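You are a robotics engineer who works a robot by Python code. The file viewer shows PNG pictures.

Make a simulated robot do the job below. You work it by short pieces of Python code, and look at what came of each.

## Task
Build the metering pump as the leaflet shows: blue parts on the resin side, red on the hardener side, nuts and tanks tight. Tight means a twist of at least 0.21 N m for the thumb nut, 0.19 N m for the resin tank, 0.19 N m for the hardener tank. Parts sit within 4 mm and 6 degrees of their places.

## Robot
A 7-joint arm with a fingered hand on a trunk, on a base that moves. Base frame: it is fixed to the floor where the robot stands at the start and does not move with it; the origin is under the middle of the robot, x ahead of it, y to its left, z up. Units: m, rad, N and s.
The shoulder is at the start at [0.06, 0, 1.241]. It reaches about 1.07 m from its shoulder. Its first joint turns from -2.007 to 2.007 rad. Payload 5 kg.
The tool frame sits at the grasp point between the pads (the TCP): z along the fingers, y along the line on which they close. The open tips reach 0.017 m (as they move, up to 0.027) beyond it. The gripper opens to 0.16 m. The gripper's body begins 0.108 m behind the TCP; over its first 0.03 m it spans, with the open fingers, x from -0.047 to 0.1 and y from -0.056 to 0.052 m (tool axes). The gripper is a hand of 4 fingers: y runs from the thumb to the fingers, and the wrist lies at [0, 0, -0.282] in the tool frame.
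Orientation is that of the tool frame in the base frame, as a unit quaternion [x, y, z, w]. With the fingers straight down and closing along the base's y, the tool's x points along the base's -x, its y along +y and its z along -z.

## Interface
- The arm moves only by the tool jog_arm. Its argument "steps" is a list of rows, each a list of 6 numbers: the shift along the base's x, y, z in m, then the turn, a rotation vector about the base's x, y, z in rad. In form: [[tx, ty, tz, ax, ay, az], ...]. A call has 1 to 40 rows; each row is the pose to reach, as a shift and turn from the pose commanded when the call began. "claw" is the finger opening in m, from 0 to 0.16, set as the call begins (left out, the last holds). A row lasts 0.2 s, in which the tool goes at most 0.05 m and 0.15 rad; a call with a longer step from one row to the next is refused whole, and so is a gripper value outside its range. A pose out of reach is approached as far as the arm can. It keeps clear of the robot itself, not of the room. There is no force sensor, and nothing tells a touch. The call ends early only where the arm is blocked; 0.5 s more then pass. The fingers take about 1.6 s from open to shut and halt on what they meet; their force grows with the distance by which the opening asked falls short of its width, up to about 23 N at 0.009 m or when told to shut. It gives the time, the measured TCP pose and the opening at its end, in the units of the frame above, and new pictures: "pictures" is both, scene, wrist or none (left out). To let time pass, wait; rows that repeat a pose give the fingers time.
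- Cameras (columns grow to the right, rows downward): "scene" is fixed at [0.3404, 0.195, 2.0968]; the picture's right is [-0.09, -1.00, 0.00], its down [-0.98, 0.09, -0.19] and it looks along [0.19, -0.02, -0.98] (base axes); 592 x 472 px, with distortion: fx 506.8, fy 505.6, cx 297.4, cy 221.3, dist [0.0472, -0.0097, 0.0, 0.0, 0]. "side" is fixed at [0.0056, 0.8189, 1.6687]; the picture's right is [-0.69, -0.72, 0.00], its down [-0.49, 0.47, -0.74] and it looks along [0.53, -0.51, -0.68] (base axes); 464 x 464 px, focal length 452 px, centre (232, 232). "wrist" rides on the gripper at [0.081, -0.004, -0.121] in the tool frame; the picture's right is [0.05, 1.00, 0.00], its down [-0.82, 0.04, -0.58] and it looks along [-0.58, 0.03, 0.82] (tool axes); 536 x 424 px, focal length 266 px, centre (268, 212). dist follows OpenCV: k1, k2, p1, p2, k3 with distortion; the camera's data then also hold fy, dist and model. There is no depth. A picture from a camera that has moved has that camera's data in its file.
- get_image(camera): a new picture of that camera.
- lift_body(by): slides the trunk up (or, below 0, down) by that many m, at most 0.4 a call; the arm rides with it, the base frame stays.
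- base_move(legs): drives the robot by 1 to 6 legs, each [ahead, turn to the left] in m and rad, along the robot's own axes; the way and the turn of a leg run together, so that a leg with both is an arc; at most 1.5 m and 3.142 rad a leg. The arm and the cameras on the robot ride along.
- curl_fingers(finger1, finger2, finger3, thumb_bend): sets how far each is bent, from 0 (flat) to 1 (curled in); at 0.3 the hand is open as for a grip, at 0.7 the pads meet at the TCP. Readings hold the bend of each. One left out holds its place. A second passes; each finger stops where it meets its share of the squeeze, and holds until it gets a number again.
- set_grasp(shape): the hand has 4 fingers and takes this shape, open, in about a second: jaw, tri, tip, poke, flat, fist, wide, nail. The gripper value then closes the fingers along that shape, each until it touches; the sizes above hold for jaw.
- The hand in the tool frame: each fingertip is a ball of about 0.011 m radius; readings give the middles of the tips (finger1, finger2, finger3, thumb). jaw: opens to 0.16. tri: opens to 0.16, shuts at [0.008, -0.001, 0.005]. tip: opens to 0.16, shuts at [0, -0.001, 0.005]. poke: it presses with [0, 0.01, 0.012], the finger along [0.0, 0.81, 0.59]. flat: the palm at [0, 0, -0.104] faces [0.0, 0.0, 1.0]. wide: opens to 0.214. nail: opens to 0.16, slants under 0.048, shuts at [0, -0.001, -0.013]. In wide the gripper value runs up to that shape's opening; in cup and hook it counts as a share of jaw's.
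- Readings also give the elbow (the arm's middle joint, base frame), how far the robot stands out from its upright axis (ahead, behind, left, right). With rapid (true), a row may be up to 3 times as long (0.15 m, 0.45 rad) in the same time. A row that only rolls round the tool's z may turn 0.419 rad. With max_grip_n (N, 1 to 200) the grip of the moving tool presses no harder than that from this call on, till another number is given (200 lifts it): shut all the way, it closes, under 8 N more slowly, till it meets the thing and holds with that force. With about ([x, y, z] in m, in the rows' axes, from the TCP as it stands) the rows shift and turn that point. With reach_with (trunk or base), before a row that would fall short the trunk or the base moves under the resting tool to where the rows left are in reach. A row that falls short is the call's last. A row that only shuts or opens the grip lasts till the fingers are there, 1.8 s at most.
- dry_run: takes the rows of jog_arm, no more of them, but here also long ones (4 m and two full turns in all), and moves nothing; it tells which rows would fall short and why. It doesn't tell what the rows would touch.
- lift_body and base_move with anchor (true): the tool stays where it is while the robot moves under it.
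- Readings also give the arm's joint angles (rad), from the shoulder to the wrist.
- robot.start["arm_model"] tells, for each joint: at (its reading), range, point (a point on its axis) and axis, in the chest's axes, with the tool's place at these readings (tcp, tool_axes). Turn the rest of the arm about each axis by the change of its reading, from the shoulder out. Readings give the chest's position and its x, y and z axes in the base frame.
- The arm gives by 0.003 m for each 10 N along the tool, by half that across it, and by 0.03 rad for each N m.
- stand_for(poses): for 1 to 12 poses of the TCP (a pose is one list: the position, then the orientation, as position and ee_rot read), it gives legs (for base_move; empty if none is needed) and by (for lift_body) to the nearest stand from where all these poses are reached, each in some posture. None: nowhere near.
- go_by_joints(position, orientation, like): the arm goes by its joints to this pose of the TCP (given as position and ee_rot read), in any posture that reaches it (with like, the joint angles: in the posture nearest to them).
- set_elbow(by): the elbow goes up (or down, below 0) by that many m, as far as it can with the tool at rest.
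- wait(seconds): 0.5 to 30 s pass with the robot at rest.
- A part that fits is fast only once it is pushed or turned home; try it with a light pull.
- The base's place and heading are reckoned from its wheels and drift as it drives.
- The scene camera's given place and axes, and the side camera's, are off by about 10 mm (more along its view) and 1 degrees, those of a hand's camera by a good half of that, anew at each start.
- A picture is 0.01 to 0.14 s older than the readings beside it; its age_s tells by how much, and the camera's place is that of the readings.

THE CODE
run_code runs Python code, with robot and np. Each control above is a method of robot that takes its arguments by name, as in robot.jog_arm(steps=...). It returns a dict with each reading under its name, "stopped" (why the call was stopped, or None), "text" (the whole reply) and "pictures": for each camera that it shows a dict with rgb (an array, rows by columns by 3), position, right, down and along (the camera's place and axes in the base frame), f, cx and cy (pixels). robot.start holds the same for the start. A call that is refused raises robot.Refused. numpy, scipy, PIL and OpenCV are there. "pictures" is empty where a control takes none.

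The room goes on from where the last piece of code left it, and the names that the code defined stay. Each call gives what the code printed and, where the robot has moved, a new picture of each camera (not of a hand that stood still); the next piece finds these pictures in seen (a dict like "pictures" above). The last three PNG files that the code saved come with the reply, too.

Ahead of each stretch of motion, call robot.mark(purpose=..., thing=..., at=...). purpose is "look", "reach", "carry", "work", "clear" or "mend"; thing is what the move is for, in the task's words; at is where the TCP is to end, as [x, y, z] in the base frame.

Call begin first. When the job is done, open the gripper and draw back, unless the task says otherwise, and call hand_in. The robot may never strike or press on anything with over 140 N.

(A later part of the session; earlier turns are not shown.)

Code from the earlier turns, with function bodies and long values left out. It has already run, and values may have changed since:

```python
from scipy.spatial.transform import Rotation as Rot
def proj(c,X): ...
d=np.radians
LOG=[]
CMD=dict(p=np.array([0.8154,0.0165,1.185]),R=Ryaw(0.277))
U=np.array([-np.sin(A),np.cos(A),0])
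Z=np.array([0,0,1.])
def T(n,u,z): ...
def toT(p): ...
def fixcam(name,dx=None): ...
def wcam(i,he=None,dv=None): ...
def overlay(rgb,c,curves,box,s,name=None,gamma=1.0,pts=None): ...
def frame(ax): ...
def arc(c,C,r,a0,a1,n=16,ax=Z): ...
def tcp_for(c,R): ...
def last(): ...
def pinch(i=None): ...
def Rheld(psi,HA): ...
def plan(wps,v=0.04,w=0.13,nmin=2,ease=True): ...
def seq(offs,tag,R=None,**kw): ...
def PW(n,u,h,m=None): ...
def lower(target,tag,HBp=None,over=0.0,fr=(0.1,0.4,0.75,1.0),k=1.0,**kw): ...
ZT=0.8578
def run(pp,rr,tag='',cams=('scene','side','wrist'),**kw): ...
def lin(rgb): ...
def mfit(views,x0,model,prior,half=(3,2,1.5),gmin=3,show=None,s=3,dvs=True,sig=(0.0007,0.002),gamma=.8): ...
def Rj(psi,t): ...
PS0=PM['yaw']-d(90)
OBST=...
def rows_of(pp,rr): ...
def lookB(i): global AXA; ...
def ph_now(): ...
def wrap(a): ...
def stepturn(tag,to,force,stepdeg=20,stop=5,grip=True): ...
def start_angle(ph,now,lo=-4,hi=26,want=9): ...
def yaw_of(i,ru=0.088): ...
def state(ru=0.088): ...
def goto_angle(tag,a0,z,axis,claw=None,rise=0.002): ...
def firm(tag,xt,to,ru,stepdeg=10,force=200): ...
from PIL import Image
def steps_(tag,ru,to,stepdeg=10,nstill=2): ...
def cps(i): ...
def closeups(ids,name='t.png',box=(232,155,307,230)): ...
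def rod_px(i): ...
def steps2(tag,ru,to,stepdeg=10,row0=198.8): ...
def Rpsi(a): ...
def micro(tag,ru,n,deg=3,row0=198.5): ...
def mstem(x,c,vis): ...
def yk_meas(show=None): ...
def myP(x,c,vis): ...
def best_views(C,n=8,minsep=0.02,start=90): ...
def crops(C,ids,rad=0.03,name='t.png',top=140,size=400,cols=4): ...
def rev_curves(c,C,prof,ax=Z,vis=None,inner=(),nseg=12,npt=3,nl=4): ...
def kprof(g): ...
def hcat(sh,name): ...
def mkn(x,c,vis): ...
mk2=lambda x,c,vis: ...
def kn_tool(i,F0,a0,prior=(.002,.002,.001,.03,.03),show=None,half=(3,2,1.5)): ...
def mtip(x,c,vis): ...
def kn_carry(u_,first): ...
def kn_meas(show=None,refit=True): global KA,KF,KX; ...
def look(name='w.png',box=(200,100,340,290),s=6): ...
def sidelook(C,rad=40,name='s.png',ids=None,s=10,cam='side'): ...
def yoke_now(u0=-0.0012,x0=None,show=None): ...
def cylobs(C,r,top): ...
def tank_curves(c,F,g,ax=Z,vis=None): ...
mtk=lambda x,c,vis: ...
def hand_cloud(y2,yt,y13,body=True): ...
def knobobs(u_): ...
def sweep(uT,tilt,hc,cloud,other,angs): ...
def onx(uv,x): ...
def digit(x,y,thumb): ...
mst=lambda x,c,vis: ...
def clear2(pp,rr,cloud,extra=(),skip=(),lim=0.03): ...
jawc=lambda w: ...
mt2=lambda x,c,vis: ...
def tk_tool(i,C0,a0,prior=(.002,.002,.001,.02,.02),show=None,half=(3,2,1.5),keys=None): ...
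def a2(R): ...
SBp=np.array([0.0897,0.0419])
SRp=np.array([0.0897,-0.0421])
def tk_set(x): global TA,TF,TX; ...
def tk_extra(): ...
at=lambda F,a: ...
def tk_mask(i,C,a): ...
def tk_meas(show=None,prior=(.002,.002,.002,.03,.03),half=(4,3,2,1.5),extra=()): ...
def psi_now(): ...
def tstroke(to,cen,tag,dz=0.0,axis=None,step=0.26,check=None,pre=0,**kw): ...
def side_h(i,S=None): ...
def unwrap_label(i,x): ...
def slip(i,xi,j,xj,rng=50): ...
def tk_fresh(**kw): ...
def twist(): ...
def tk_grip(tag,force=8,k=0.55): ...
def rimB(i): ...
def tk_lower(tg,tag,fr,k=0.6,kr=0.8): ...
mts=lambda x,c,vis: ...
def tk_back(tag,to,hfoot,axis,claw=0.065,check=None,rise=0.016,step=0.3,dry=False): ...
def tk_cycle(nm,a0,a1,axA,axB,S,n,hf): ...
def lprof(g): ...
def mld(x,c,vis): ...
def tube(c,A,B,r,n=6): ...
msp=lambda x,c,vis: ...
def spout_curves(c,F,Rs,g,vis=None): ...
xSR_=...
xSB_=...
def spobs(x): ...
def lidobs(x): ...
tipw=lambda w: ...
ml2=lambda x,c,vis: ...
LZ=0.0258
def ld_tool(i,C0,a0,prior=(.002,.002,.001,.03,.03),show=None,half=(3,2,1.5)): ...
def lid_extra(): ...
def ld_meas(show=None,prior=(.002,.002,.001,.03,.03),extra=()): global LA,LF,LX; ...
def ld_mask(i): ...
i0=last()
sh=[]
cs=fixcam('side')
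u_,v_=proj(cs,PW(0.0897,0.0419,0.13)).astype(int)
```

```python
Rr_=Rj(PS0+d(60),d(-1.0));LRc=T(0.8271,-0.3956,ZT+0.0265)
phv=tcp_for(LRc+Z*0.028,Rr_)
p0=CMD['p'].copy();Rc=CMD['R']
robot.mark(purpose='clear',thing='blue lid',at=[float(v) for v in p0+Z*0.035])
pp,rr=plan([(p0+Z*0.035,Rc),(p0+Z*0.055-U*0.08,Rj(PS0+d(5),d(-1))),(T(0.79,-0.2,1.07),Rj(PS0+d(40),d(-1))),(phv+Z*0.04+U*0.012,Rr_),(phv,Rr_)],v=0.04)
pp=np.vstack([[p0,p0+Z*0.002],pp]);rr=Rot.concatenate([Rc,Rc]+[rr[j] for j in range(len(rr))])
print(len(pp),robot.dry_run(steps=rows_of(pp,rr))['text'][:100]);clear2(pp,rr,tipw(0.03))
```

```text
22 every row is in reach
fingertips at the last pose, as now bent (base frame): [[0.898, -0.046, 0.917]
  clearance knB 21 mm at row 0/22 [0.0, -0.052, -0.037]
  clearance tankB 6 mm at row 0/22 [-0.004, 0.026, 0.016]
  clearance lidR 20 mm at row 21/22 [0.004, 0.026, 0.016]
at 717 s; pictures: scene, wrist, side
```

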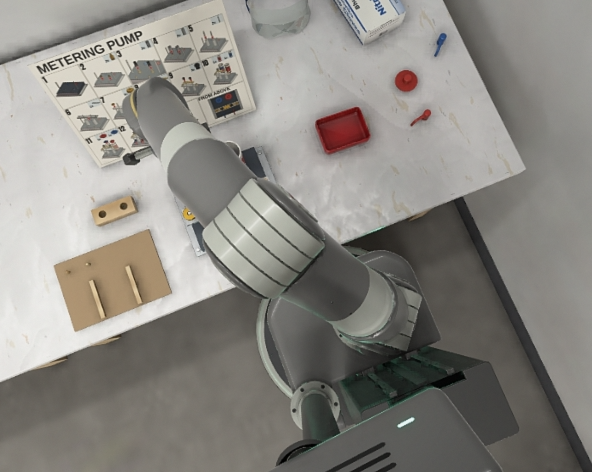

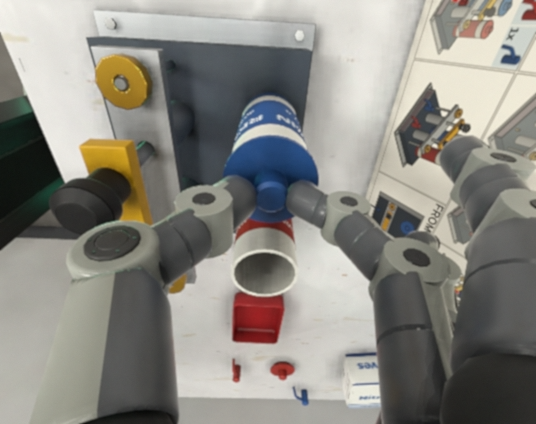

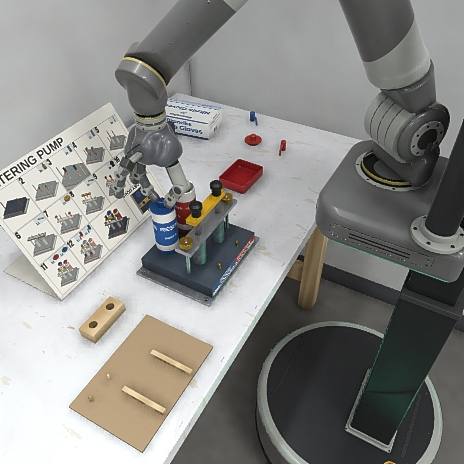

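```python
seq([[0,0,0],Z*0.001,Z*0.008,Z*0.022,Z*0.036],'lidB release',claw=0.031)
iRel=last()
OBST['lidBt']=cylobs(PW(SBp[0],SBp[1],0),0.029,PW(0,0,0.130)[2]);OBST['lidBk']=cylobs(PW(SBp[0],SBp[1],0),0.010,PW(0,0,0.145)[2])
robot.mark(purpose='reach',thing='red lid',at=[float(v) for v in tcp_for(LRc,Rr_)])
pp,rr=plan([(p0+Z*0.055-U*0.08,Rj(PS0+d(5),d(-1))),(T(0.79,-0.2,1.07),Rj(PS0+d(40),d(-1))),(phv+Z*0.04+U*0.012,Rr_),(phv,Rr_)],v=0.04)
clear2(pp,rr,tipw(0.03))
run(pp,rr,'lidR hover')
sidelook(PW(0.0897,0.0419,0.13),rad=30,name='s.png',s=10,ids=[396,last()])
i=last();sh=[]
xl=mfit([(i,'wrist')],[0.8271,-0.3956,0],ml2,(.004,.004,.0005),half=(8,5,3,2,1.5),gmin=2,dvs=False,show=sh,s=5);hcat(sh,'t.png');print(xl,toT(pinch()))
```

```text
# 398 lidB release pos [0.6762 0.3903 1.088 ] w 0.031 stopped None
   dev mm [ 0.   0.1 -0.2] rot [ 0.0026 -0.0016 -0.0022] q [-0.906, 0.351, -0.492, 1.969, -0.045, 1.011, 0.007] t 719.7
  clearance lidR 20 mm at row 18/19 [0.004, 0.026, 0.016]
# 399 lidR hover pos [ 0.9043 -0.1435  0.9203] w 0.031 stopped None
   dev mm [-1.1  0.7  0.8] rot [ 0.0009  0.0019 -0.0025] q [0.38, 0.881, -0.339, 1.552, 0.157, 0.911, -2.199] t 723.9
mfit [ 0.8256 -0.3948  0.0004] sd [0.12 0.07 0.3 ] n [91]
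[ 0.8256 -0.3948  0.0004] [ 0.8263 -0.3953  0.9137]
at 724 s; pictures: scene, wrist, side, s.png, t.png
```

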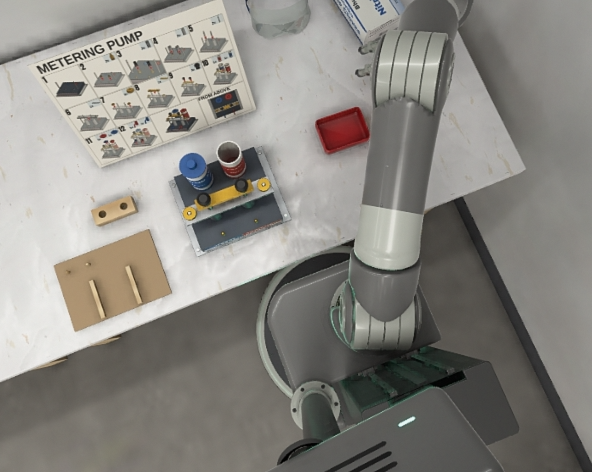

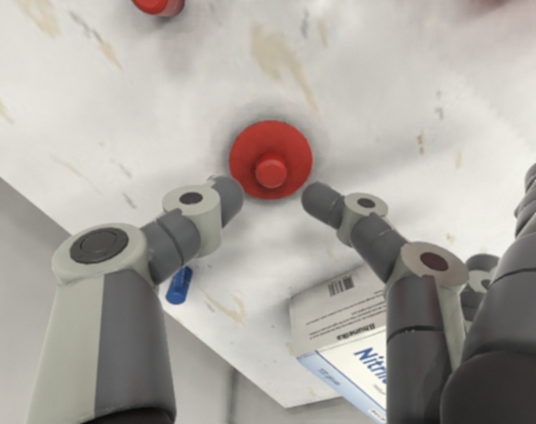

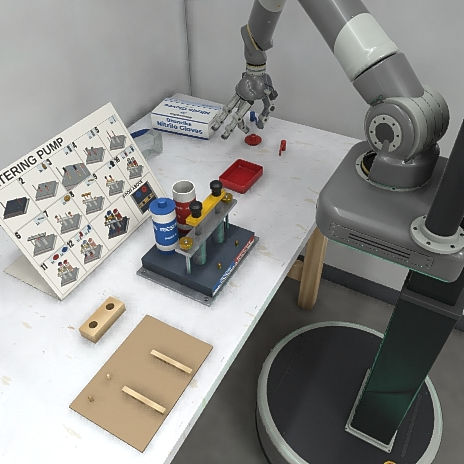

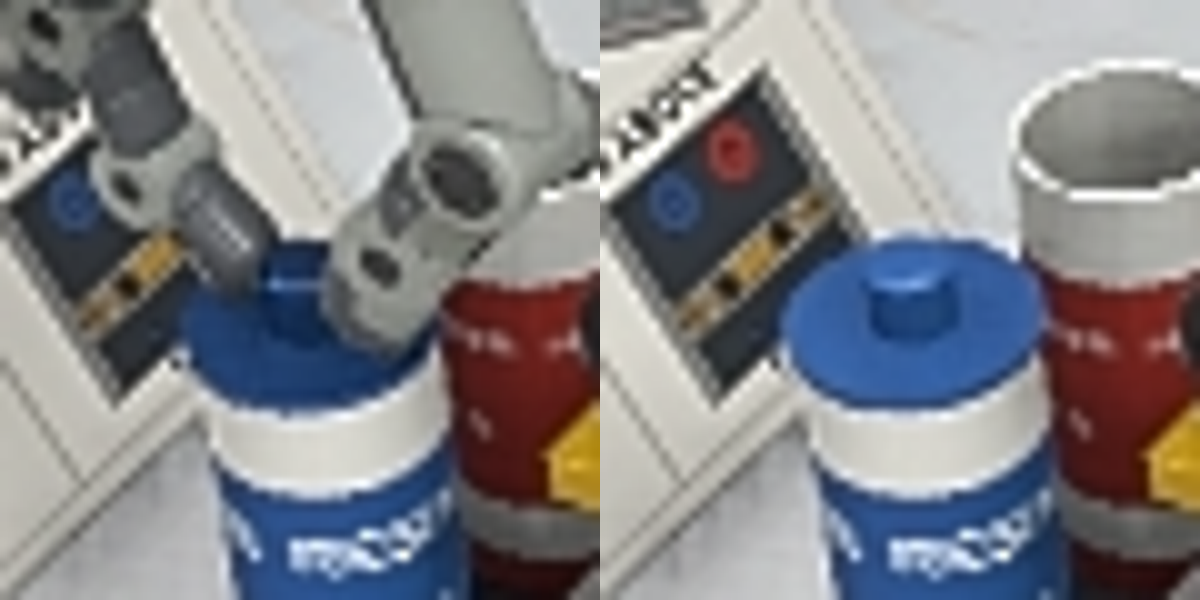

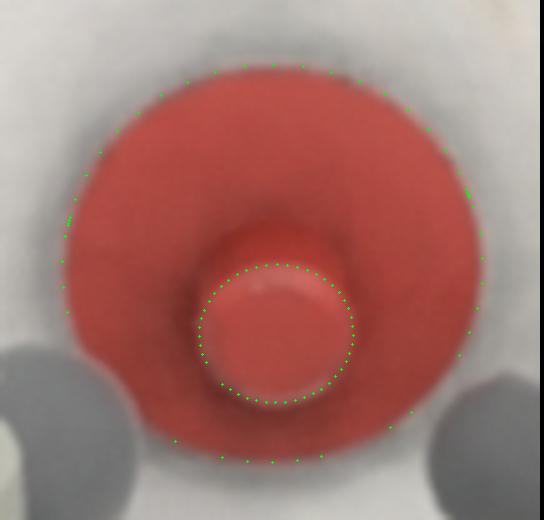

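```python
LRt=T(xl[0],xl[1],ZT+xl[2]+LZ)
lower(LRt,'lidR straddle',HBp=np.array([0.0004,-0.0012,0.0082]),fr=(0.25,0.6,0.88,1.0),claw=0.028)
sh=[];x=ld_tool(last(),[0.0004,-0.0012,0.008],[0,0.017],show=sh);print(x,LOG[-1]['r']['fingertips']);hcat(sh,'t.png')
```

```text
# 400 lidR straddle pos [ 0.9054 -0.1441  0.8917] w 0.0274 stopped None
   dev mm [ 0.3 -0.8 -0.4] rot [ 0.0009  0.0019 -0.0025] q [0.394, 0.93, -0.318, 1.539, 0.182, 0.862, -2.19] t 725.1
mfit [ 0.0015 -0.001   0.0083  0.013   0.0163] sd [0.15 0.09 0.29 5.15 6.81] n [78]
[ 0.0015 -0.001   0.0083  0.013   0.0163] [[0.0299, 0.1239, -0.014], [-0.0005, 0.0241, 0.0063], [-0.0305, 0.1242, -0.0147], [0.0007, -0.026, 0.0032]]
at 725 s; pictures: scene, wrist, side, t.png
```

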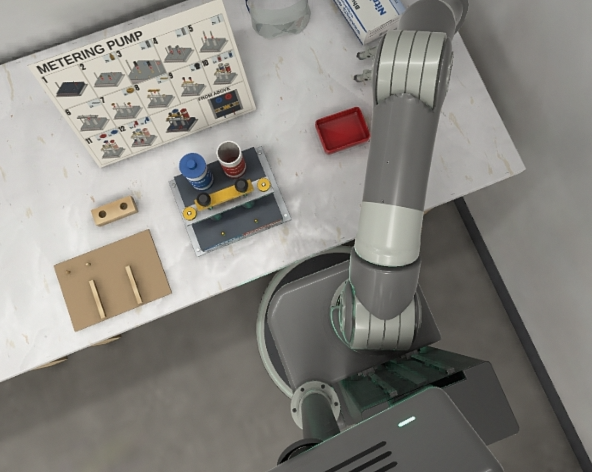

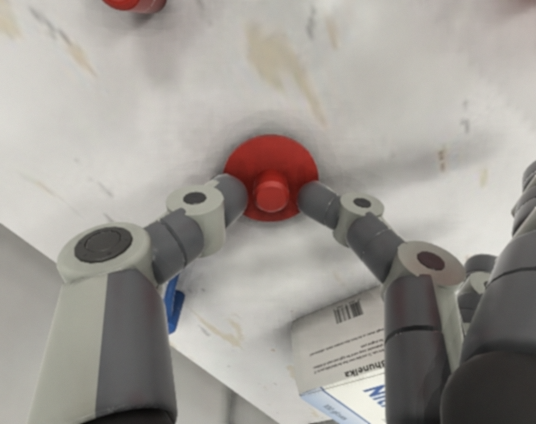

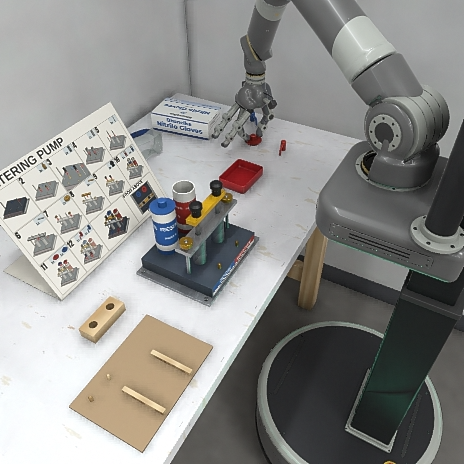

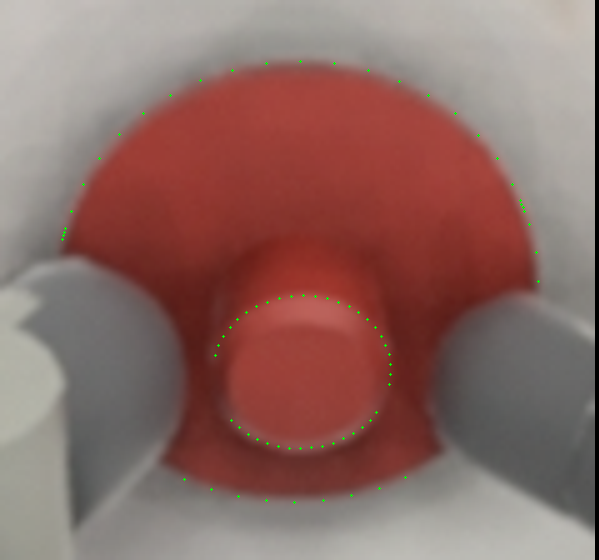

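```python
o=CMD['R'].apply([0.0011,0,0])*[1,1,0]-Z*0.002
seq([o*0.7,o]+[o]*4,'lidR close',claw=0.0,max_grip_n=6)
sh=[];x=ld_tool(last(),[0.0004,-0.0012,0.007],[0,0.01],show=sh);print(x,LOG[-1]['r']['fingertips']);hcat(sh,'t.png')
```

```text
# 401 lidR close pos [ 0.9052 -0.1435  0.8911] w 0.017 stopped None
   dev mm [ 1.2 -0.4  1. ] rot [-0.0016 -0.0018 -0.0023] q [0.391, 0.93, -0.318, 1.545, 0.182, 0.855, -2.187] t 726.7
mfit [ 0.0006 -0.0004  0.0073  0.011   0.0036] sd [0.16 0.15 0.31 5.26 9.51] n [59]
[ 0.0006 -0.0004  0.0073  0.011   0.0036] [[0.0298, 0.1058, -0.0002], [0.0001, 0.0175, 0.0063], [-0.03, 0.1067, -0.0019], [0.0002, -0.0211, 0.0042]]
at 727 s; pictures: scene, wrist, side, t.png
```

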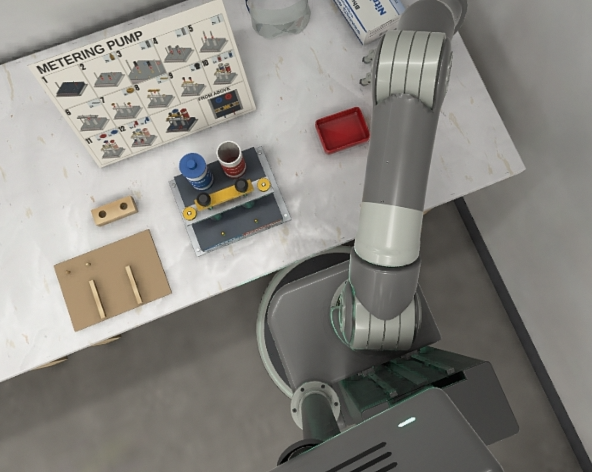

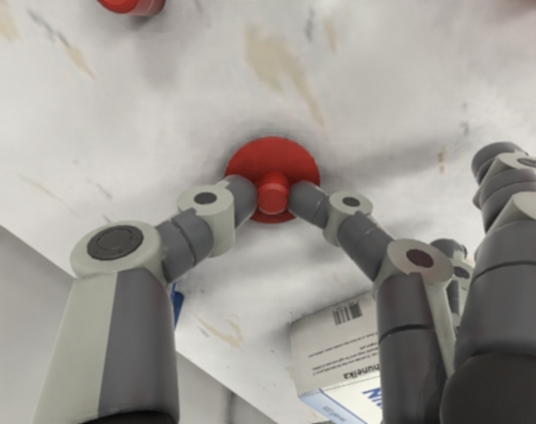

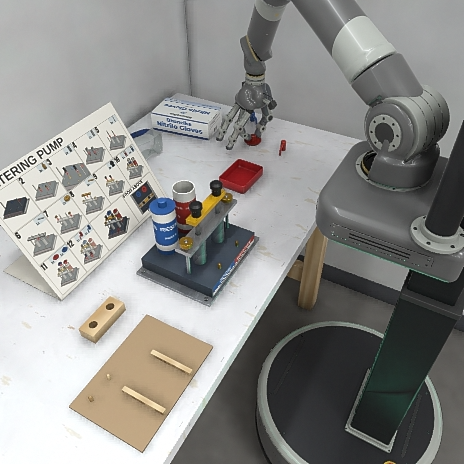

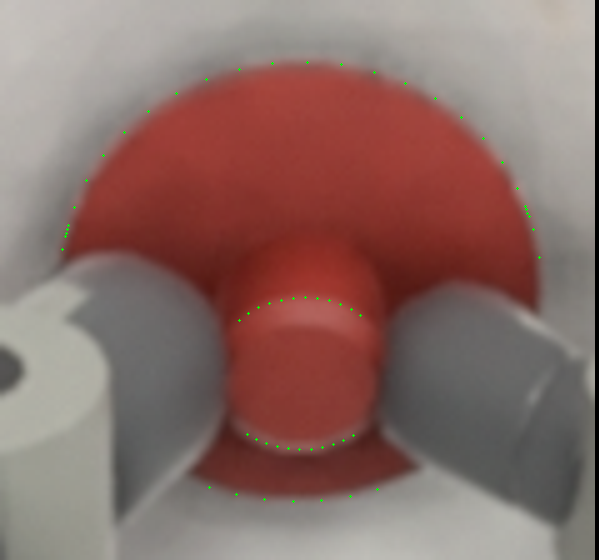

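```python
OBST.pop('lidR',None)
LX=x.copy();LX[1]-=0.0005;LA=frame([LX[3],LX[4],-1]);LF=LX[:3]-LA*LZ
Rb=Rheld(PS0+d(5),LA);ph=PW(SRp[0],SRp[1],0.128+0.009)-Rb.apply(LF)
p0=CMD['p'].copy();Rc=CMD['R']
pp,rr=plan([(p0+Z*0.06+U*0.005,Rc),(T(0.80,-0.27,1.06),Rheld(PS0+d(40),LA)),(ph+Z*0.035-U*0.07,Rheld(PS0+d(10),LA)),(ph+Z*0.015-U*0.003,Rb),(ph,Rb)],v=0.038)
pp=np.vstack([[p0+Z*0.003,p0+Z*0.009],pp]);rr=Rot.concatenate([Rc,Rc]+[rr[j] for j in range(len(rr))])
print((1000*(pp[:5]-p0)).round(1));clear2(pp,rr,tipw(0.017),extra=lid_extra())
clear2([ph-Z*0.02],Rot.concatenate([Rb]),tipw(0.035),skip=('tankR',))
robot.mark(purpose='carry',thing='red lid',at=[float(v) for v in ph-Z*0.019])
run(pp,rr,'lidR over tank')
sh=[];F=ld_meas(sh,extra=[((0.0897,-0.0421),0.029,0,0.13),((0.0897,0.0419),0.011,0.12,0.146)]);hcat(sh,'t.png')
i=last();c=wcam(i)
Image.fromarray(np.array(overlay(LOG[i]['pics']['wrist']['rgb'],c,[arc(c,PW(SRp[0],SRp[1],0.128),0.0268,0,355,60),arc(c,PW(SRp[0],SRp[1],0.128),0.0237,0,355,60)],(190,80,350,240),5))).save('w.png')
sidelook(pinch()-Z*0.03,rad=30,name='s.png',s=14)
```

```text
[[ 0.   0.   3. ]
 [ 0.   0.   9. ]
 [-0.2  0.7 21.2]
 [-1.2  4.2 56. ]
 [-6.  13.9 86.1]]
  clearance tankR 8 mm at row 20/21 [-0.021, -0.013, 0.029]
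  clearance tankB 30 mm at row 20/21 [0.025, -0.001, 0.029]
  clearance lidBt 27 mm at row 20/21 [0.025, -0.001, 0.029]
  clearance knR 17 mm at row 0/1 [0.0, -0.053, -0.037]
# 402 lidR over tank pos [0.7018 0.3082 1.0669] w 0.0165 stopped None
   dev mm [ 0.5 -1.4  0.1] rot [0.0051 0.0024 0.0039] q [-0.796, 0.328, -0.555, 2.08, 0.023, 0.923, -0.281] t 731.4
   lid foot [ 90.6 -43.6 137.4] axis [-0.002 -0.013] in hand [ 0.6 -0.5  7.3] [ 0.003 -0.   ] dev [ 1.  -1.6  0.4] dv [-0.4 -0.1  0.7 -0.1 -0.3 -1.1] w 0.0165
at 731 s; pictures: scene, wrist, side, t.png, w.png, s.png
```

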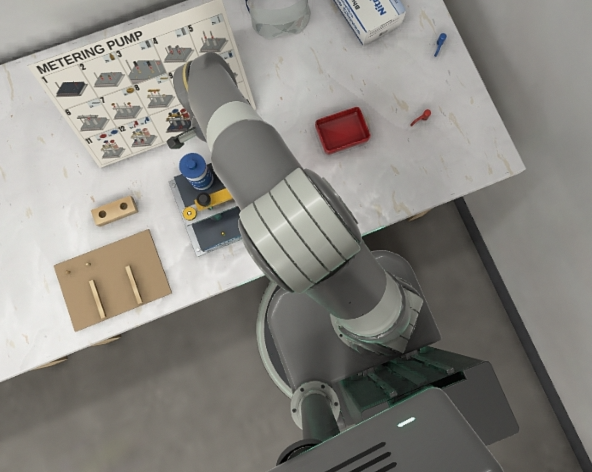

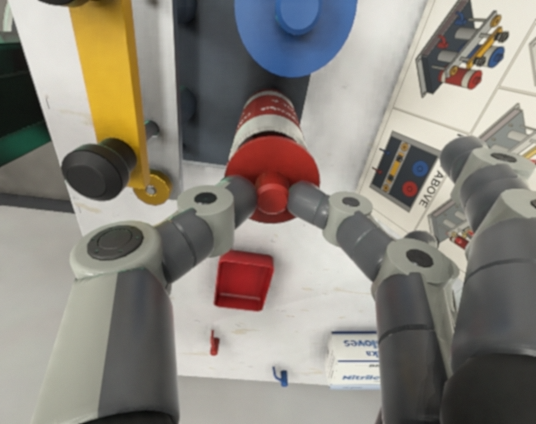

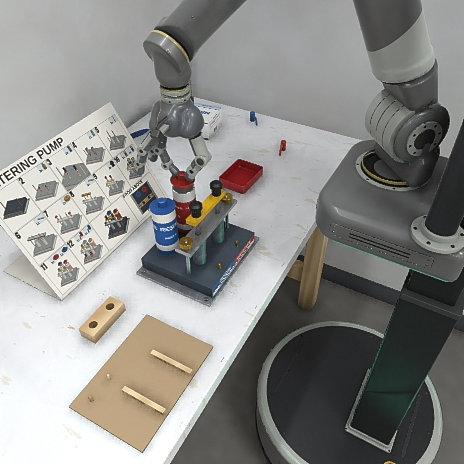

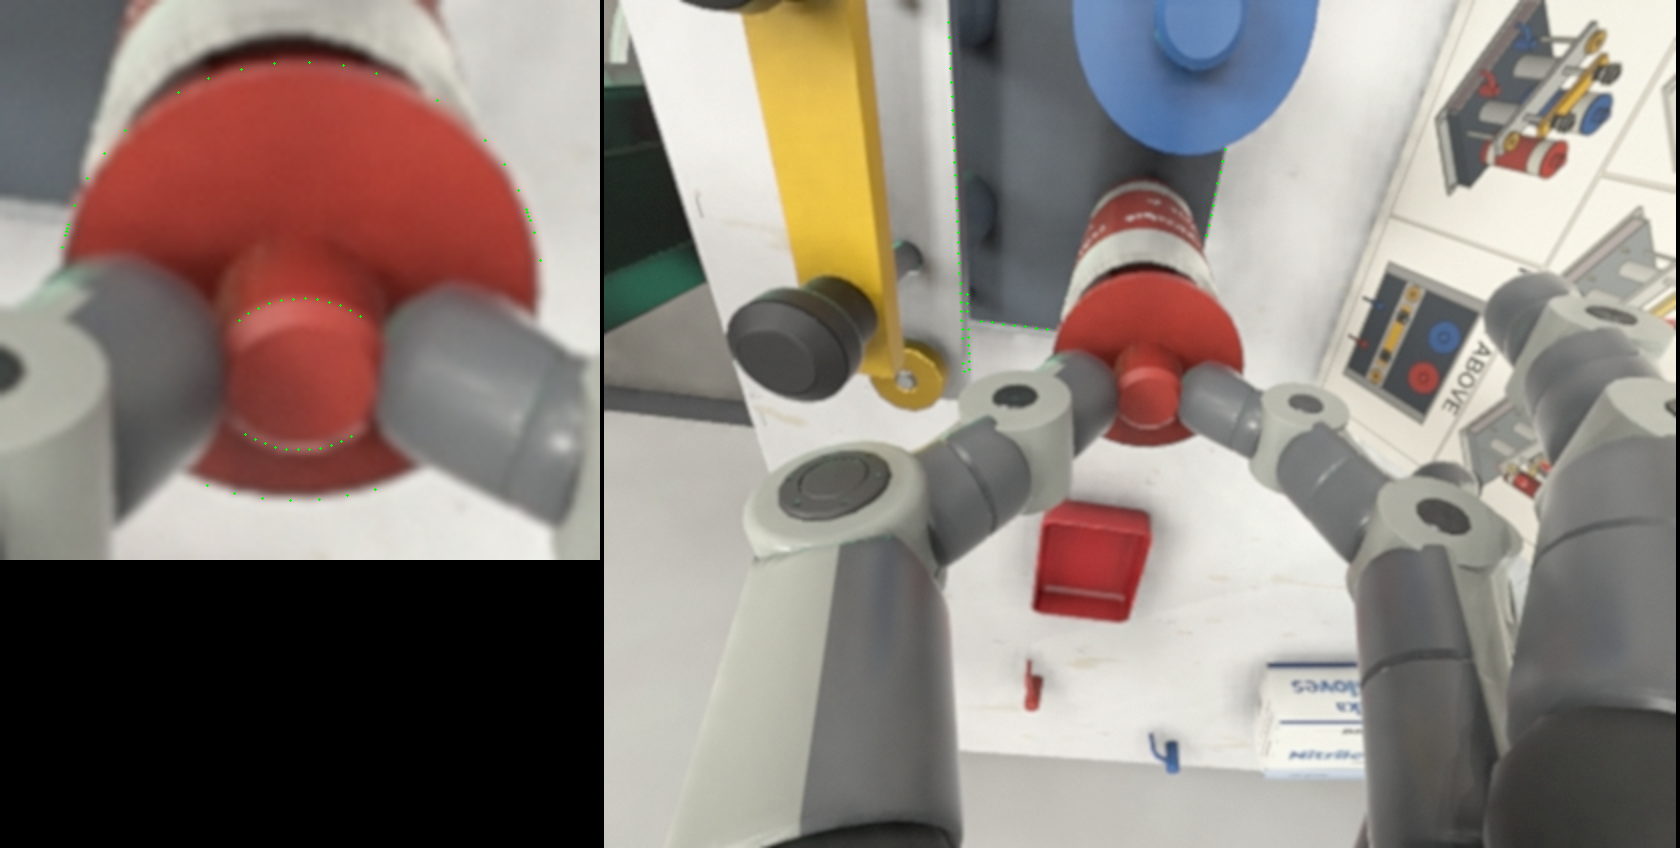

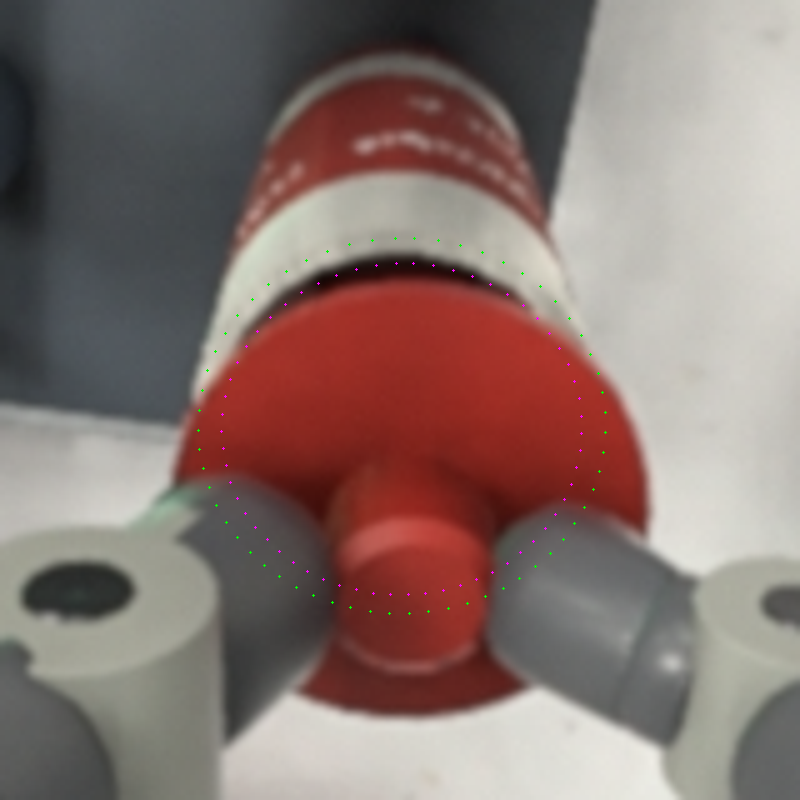

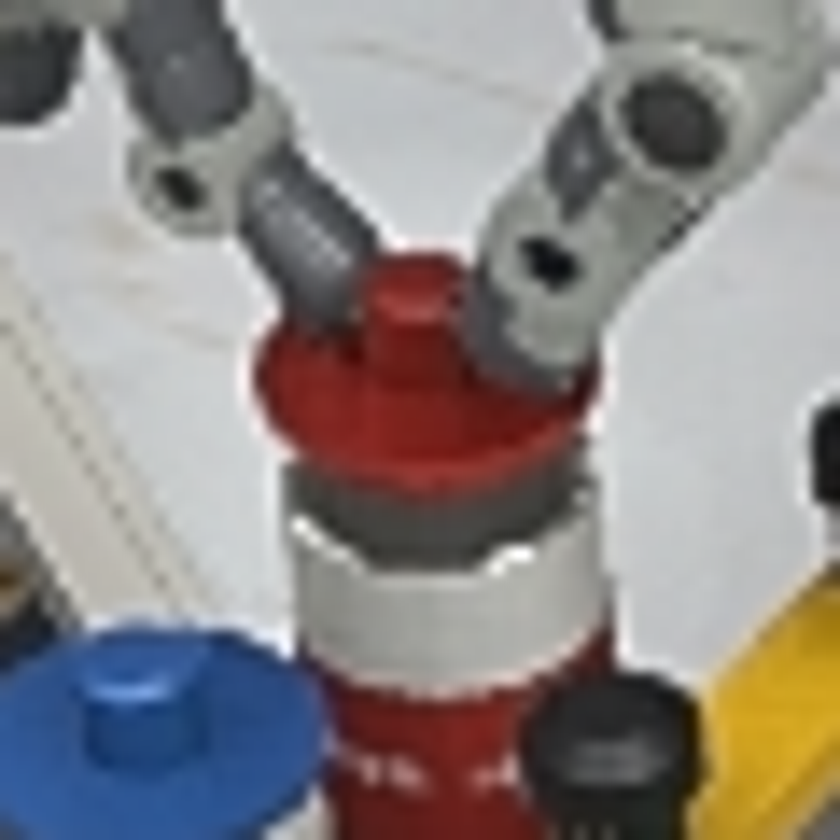

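```python
EXL=[((0.0897,-0.0421),0.029,0,0.13),((0.0897,0.0419),0.011,0.12,0.146)]
lower(PW(0.0895,-0.0419,0.1285),'lidR near',HBp=LF,fr=(0.2,0.6,0.9,1.0))
sh=[];F=ld_meas(sh,extra=EXL);hcat(sh[:1],'t.png')
sidelook(pinch()-Z*0.03,rad=30,name='s.png',s=14)
```

```text
# 403 lidR near pos [0.7011 0.3099 1.0569] w 0.0165 stopped None
   dev mm [ 0.4  0.2 -1.7] rot [ 0.0029 -0.0009 -0.0006] q [-0.798, 0.344, -0.548, 2.091, 0.042, 0.892, -0.267] t 732.7
   lid foot [ 89.5 -41.2 127.8] axis [-0.007 -0.011] in hand [ 0.5 -0.5  7.4] [ 0.004 -0.003] dev [-0.3  0.4 -0.9] dv [-0.7  0.3  0.8  0.4 -0.3 -1.5] w 0.0165
at 733 s; pictures: scene, wrist, side, t.png, s.png
```

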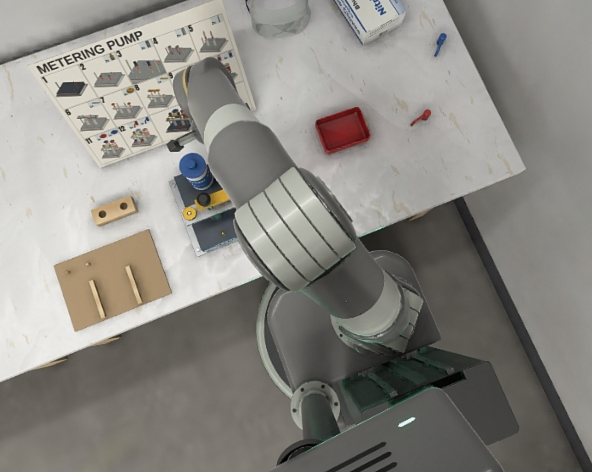

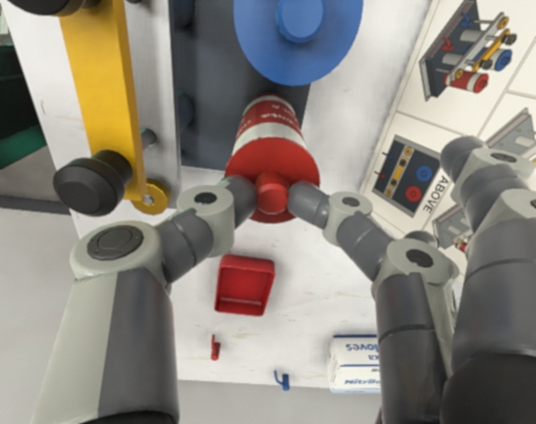

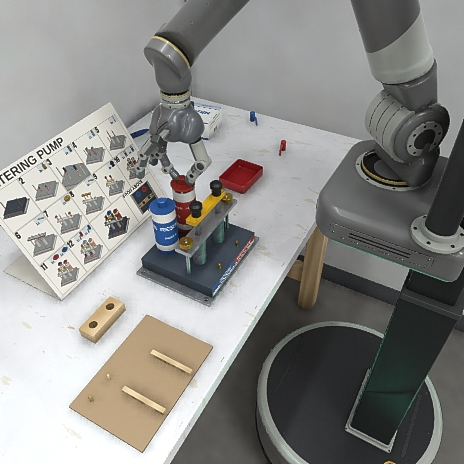

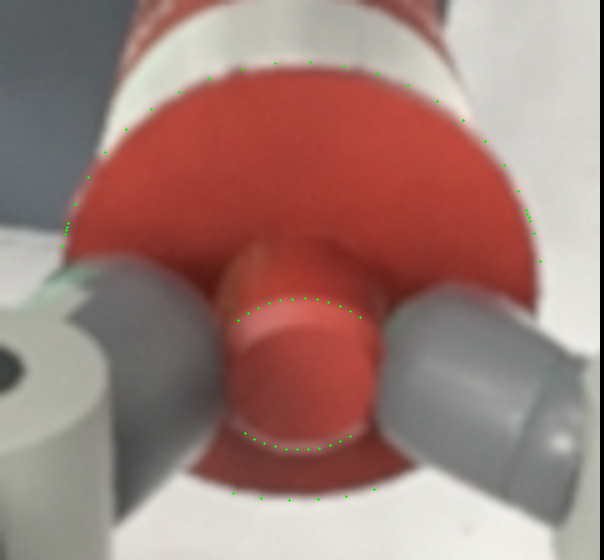

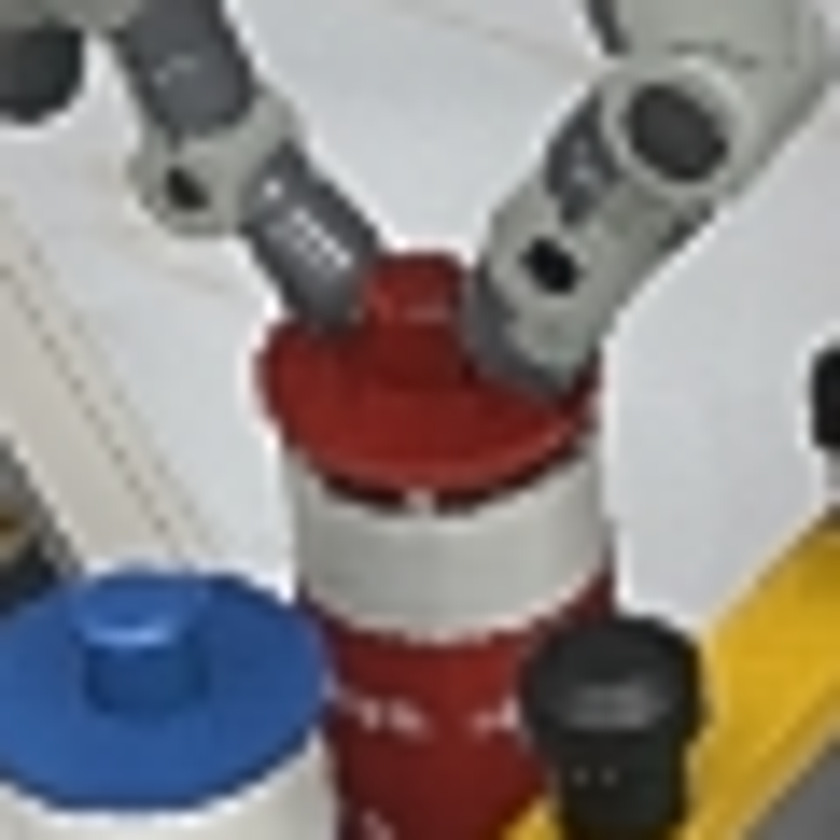

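```python
lower(PW(0.0896,-0.0419,0.1175),'lidR in',HBp=LF,fr=(0.1,0.3,0.55,0.8,1.0),k=0.6)
sh=[];F=ld_meas(sh,extra=EXL);hcat(sh[:1],'t.png')
sidelook(pinch()-Z*0.03,rad=30,name='s.png',s=14)
```

```text
# 404 lidR in pos [0.7002 0.3091 1.0477] w 0.0167 stopped None
   dev mm [-0.9  0.1 -0.5] rot [ 0.0029 -0.0009 -0.0006] q [-0.785, 0.36, -0.539, 2.096, 0.061, 0.869, -0.274] t 733.9
   lid foot [ 89.6 -42.1 119.2] axis [-0.009  0.   ] in hand [ 0.7 -0.7  7.3] [ 0.014 -0.004] dev [-0.3  0.3  0.8] dv [ 0.4  0.7  0.8  0.8 -1.3 -1.5] w 0.0167
at 734 s; pictures: scene, wrist, side, t.png, s.png
```

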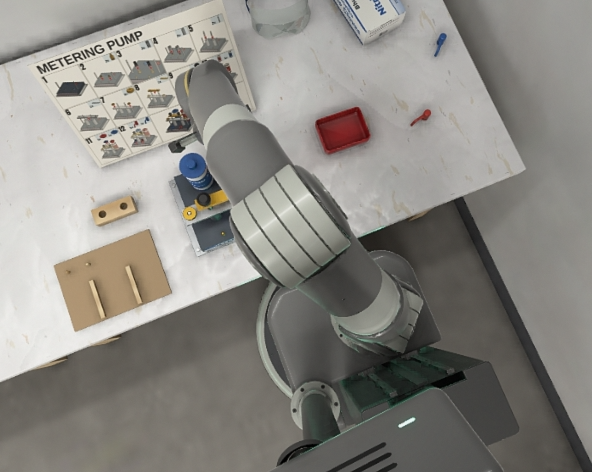

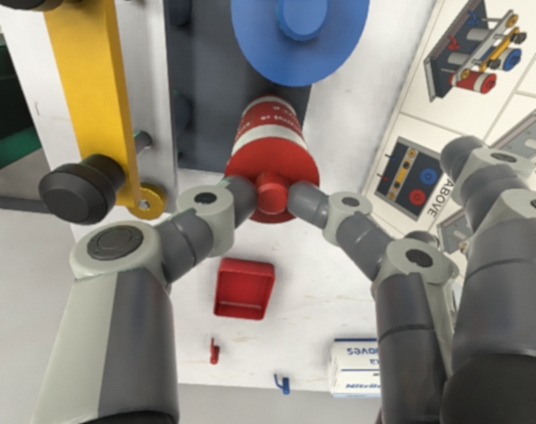

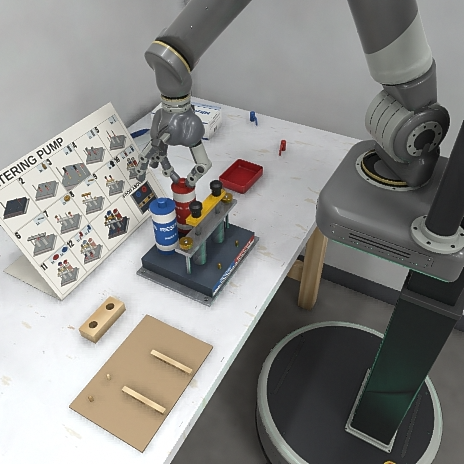

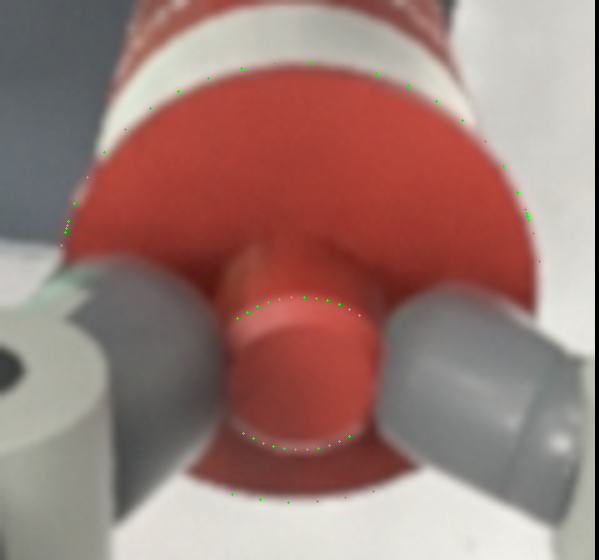

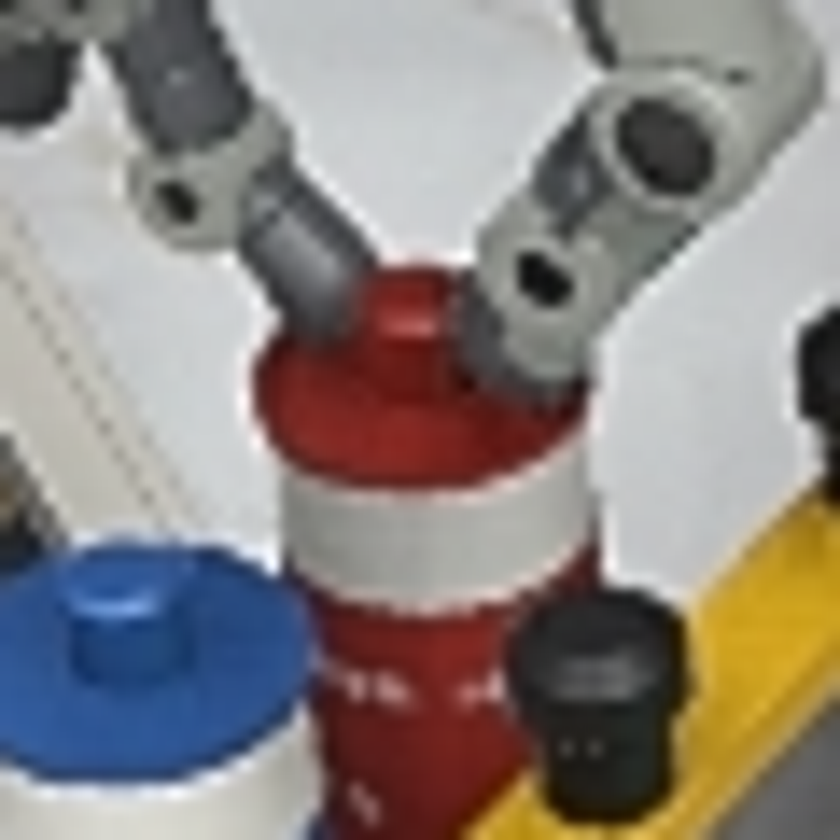

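```python
robot.mark(purpose='work',thing='red lid',at=[float(v) for v in CMD['p']])
seq([-Z*0.002,-Z*0.004,-Z*0.006],'lidR press')
F=ld_meas(extra=EXL);i0=last()
seq([Z*0.004,Z*0.008,Z*0.0108],'lidR pull')
sh=[];F=ld_meas(sh,extra=EXL);hcat(sh[:1],'t.png')
sidelook(PW(0.0897,-0.0419,0.13),rad=30,name='s.png',s=10,ids=[i0,last()])
u_,v_=proj(cs,PW(0.0897,-0.0419,0.13)).astype(int)
for j in (403,404,405,406):
    a=lin(LOG[j]['pics']['side']['rgb']).astype(float)[v_+5:v_+23,u_-4:u_+5,1].mean(1)
    a=(a-a[:2].mean())/(a[8:11].mean()-a[:2].mean());print(j,a.round(2)[:16],'sum',a[:9].sum().round(2))
```

```text
# 405 lidR press pos [0.7001 0.3092 1.0476] w 0.0173 stopped None
   dev mm [-1.   0.2  5.4] rot [ 0.0023  0.0019 -0.0006] q [-0.782, 0.367, -0.538, 2.091, 0.063, 0.873, -0.276] t 734.6
   lid foot [ 89.6 -42.2 119. ] axis [-0.004  0.005] in hand [ 0.7 -0.1  6.8] [ 0.018 -0.001] dev [-0.7  0.2  6.1] dv [-0.2  0.3  0.8  0.3 -0.7 -1.5] w 0.0173
# 406 lidR pull pos [0.7008 0.3095 1.0503] w 0.0157 stopped None
   dev mm [-0.3  0.5 -2.7] rot [ 0.0012  0.0003 -0.0022] q [-0.787, 0.354, -0.539, 2.094, 0.054, 0.876, -0.271] t 735.6
   lid foot [ 88.9 -41.9 120.5] axis [0.001 0.028] in hand [ 1.4 -1.1  8.3] [0.041 0.008] dev [-0.3  0.5 -1.7] dv [-0.6  0.5  0.8  0.8 -0.5 -1.1] w 0.0157
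403 [-0.03  0.03  0.02  0.07  0.37  1.28  1.06  0.99  0.99  1.    1.    0.93  1.    0.43 -0.01 -0.02] sum 4.77
404 [ 0.   -0.    0.    0.    0.02  0.92  0.98  0.98  1.02  0.99  0.99  1.    1.1   0.49  0.   -0.01] sum 3.93
405 [ 0.   -0.   -0.    0.    0.02  0.84  0.97  0.98  1.02  0.99  0.99  1.01  1.09  0.49  0.   -0.01] sum 3.84
406 [ 0.   -0.    0.    0.    0.02  0.8   1.02  0.99  1.03  0.99  0.98  0.98  1.09  0.45  0.   -0.  ] sum 3.86
at 736 s; pictures: scene, wrist, side, t.png, s.png
```

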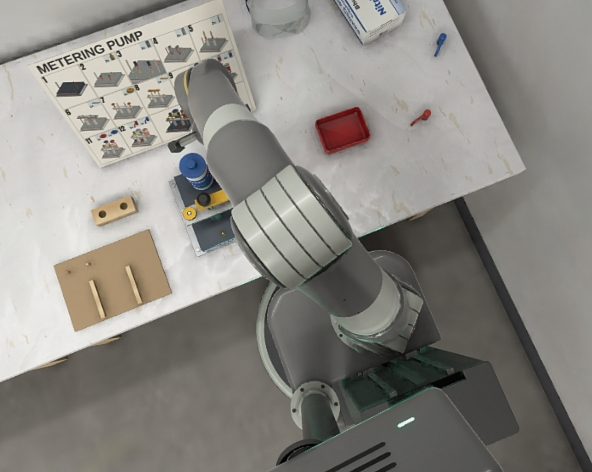

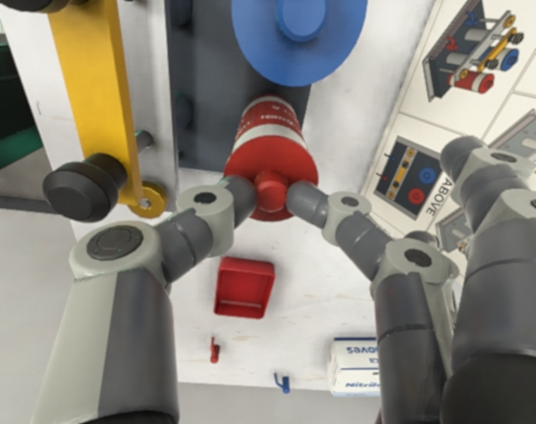

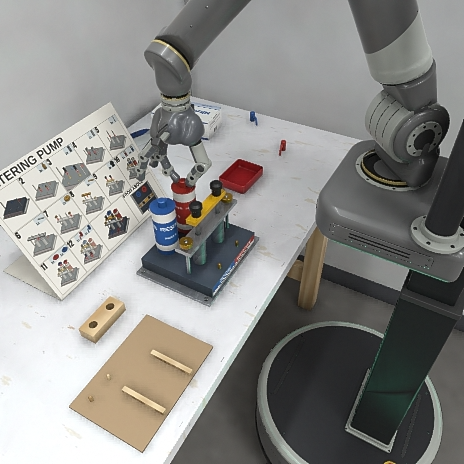

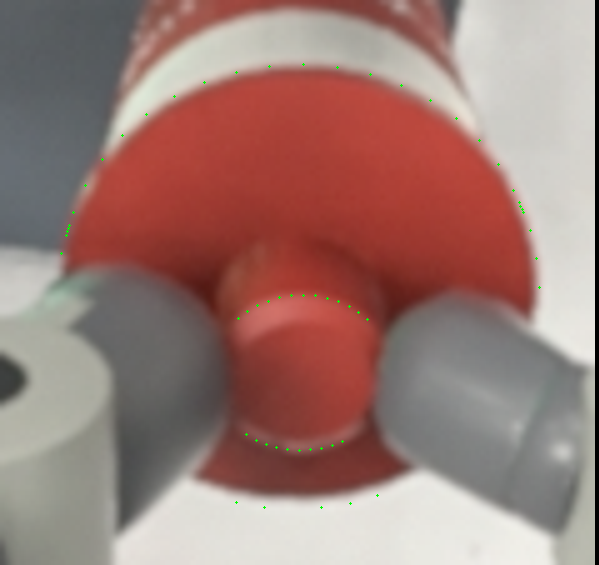

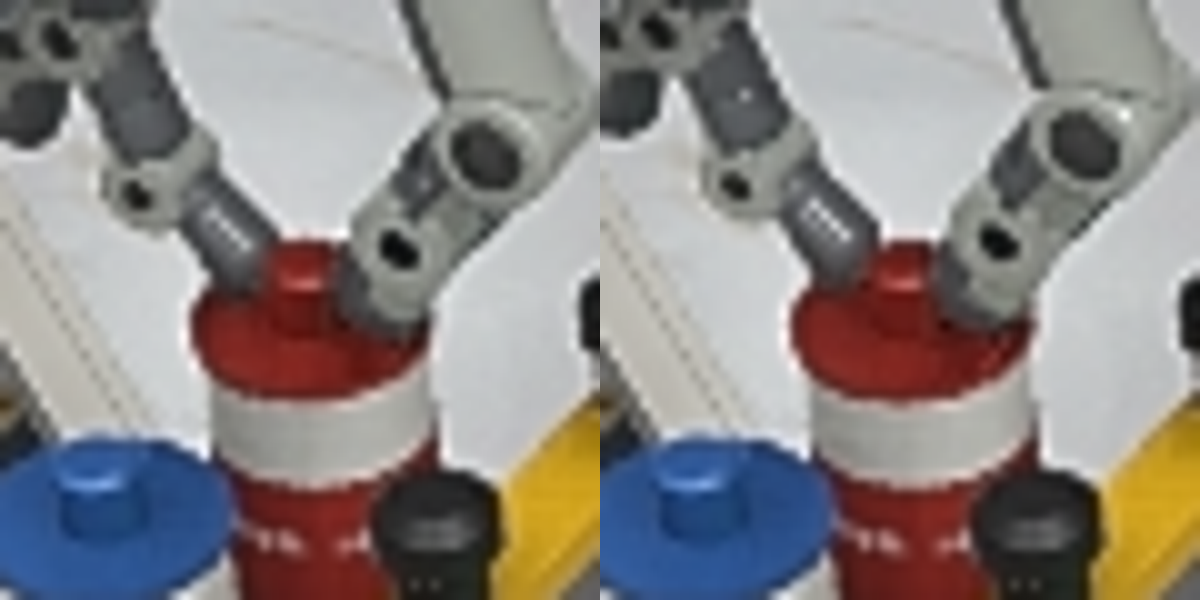

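```python
vR=best_views(PW(-0.0532,-0.0418,0.007),n=8);vB=best_views(PW(-0.0532,0.0418,0.007),n=8);print(vR,vB)
crops(PW(-0.0532,-0.0418,0.007),[v[0] for v in vR],rad=0.022,name='a.png',top=200)
crops(PW(-0.0532,0.0418,0.007),[v[0] for v in vB],rad=0.022,name='b.png',top=200)
a=LOG[404]['pics']['wrist']['rgb'][0:220,370:536];b=LOG[392]['pics']['wrist']['rgb'][0:220,370:536]
Image.fromarray(np.hstack([a,b])).resize((332*5,220*5),Image.BICUBIC).save('c.png')
```

```text
[(275, np.float64(0.216)), (280, np.float64(0.218)), (164, np.float64(0.219)), (285, np.float64(0.222)), (289, np.float64(0.226)), (97, np.float64(0.231)), (271, np.float64(0.232)), (103, np.float64(0.239))] [(97, np.float64(0.203)), (94, np.float64(0.233)), (226, np.float64(0.233)), (241, np.float64(0.239)), (233, np.float64(0.243)), (272, np.float64(0.244)), (183, np.float64(0.255)), (301, np.float64(0.256))]
at 736 s; pictures: a.png, b.png, c.png
```

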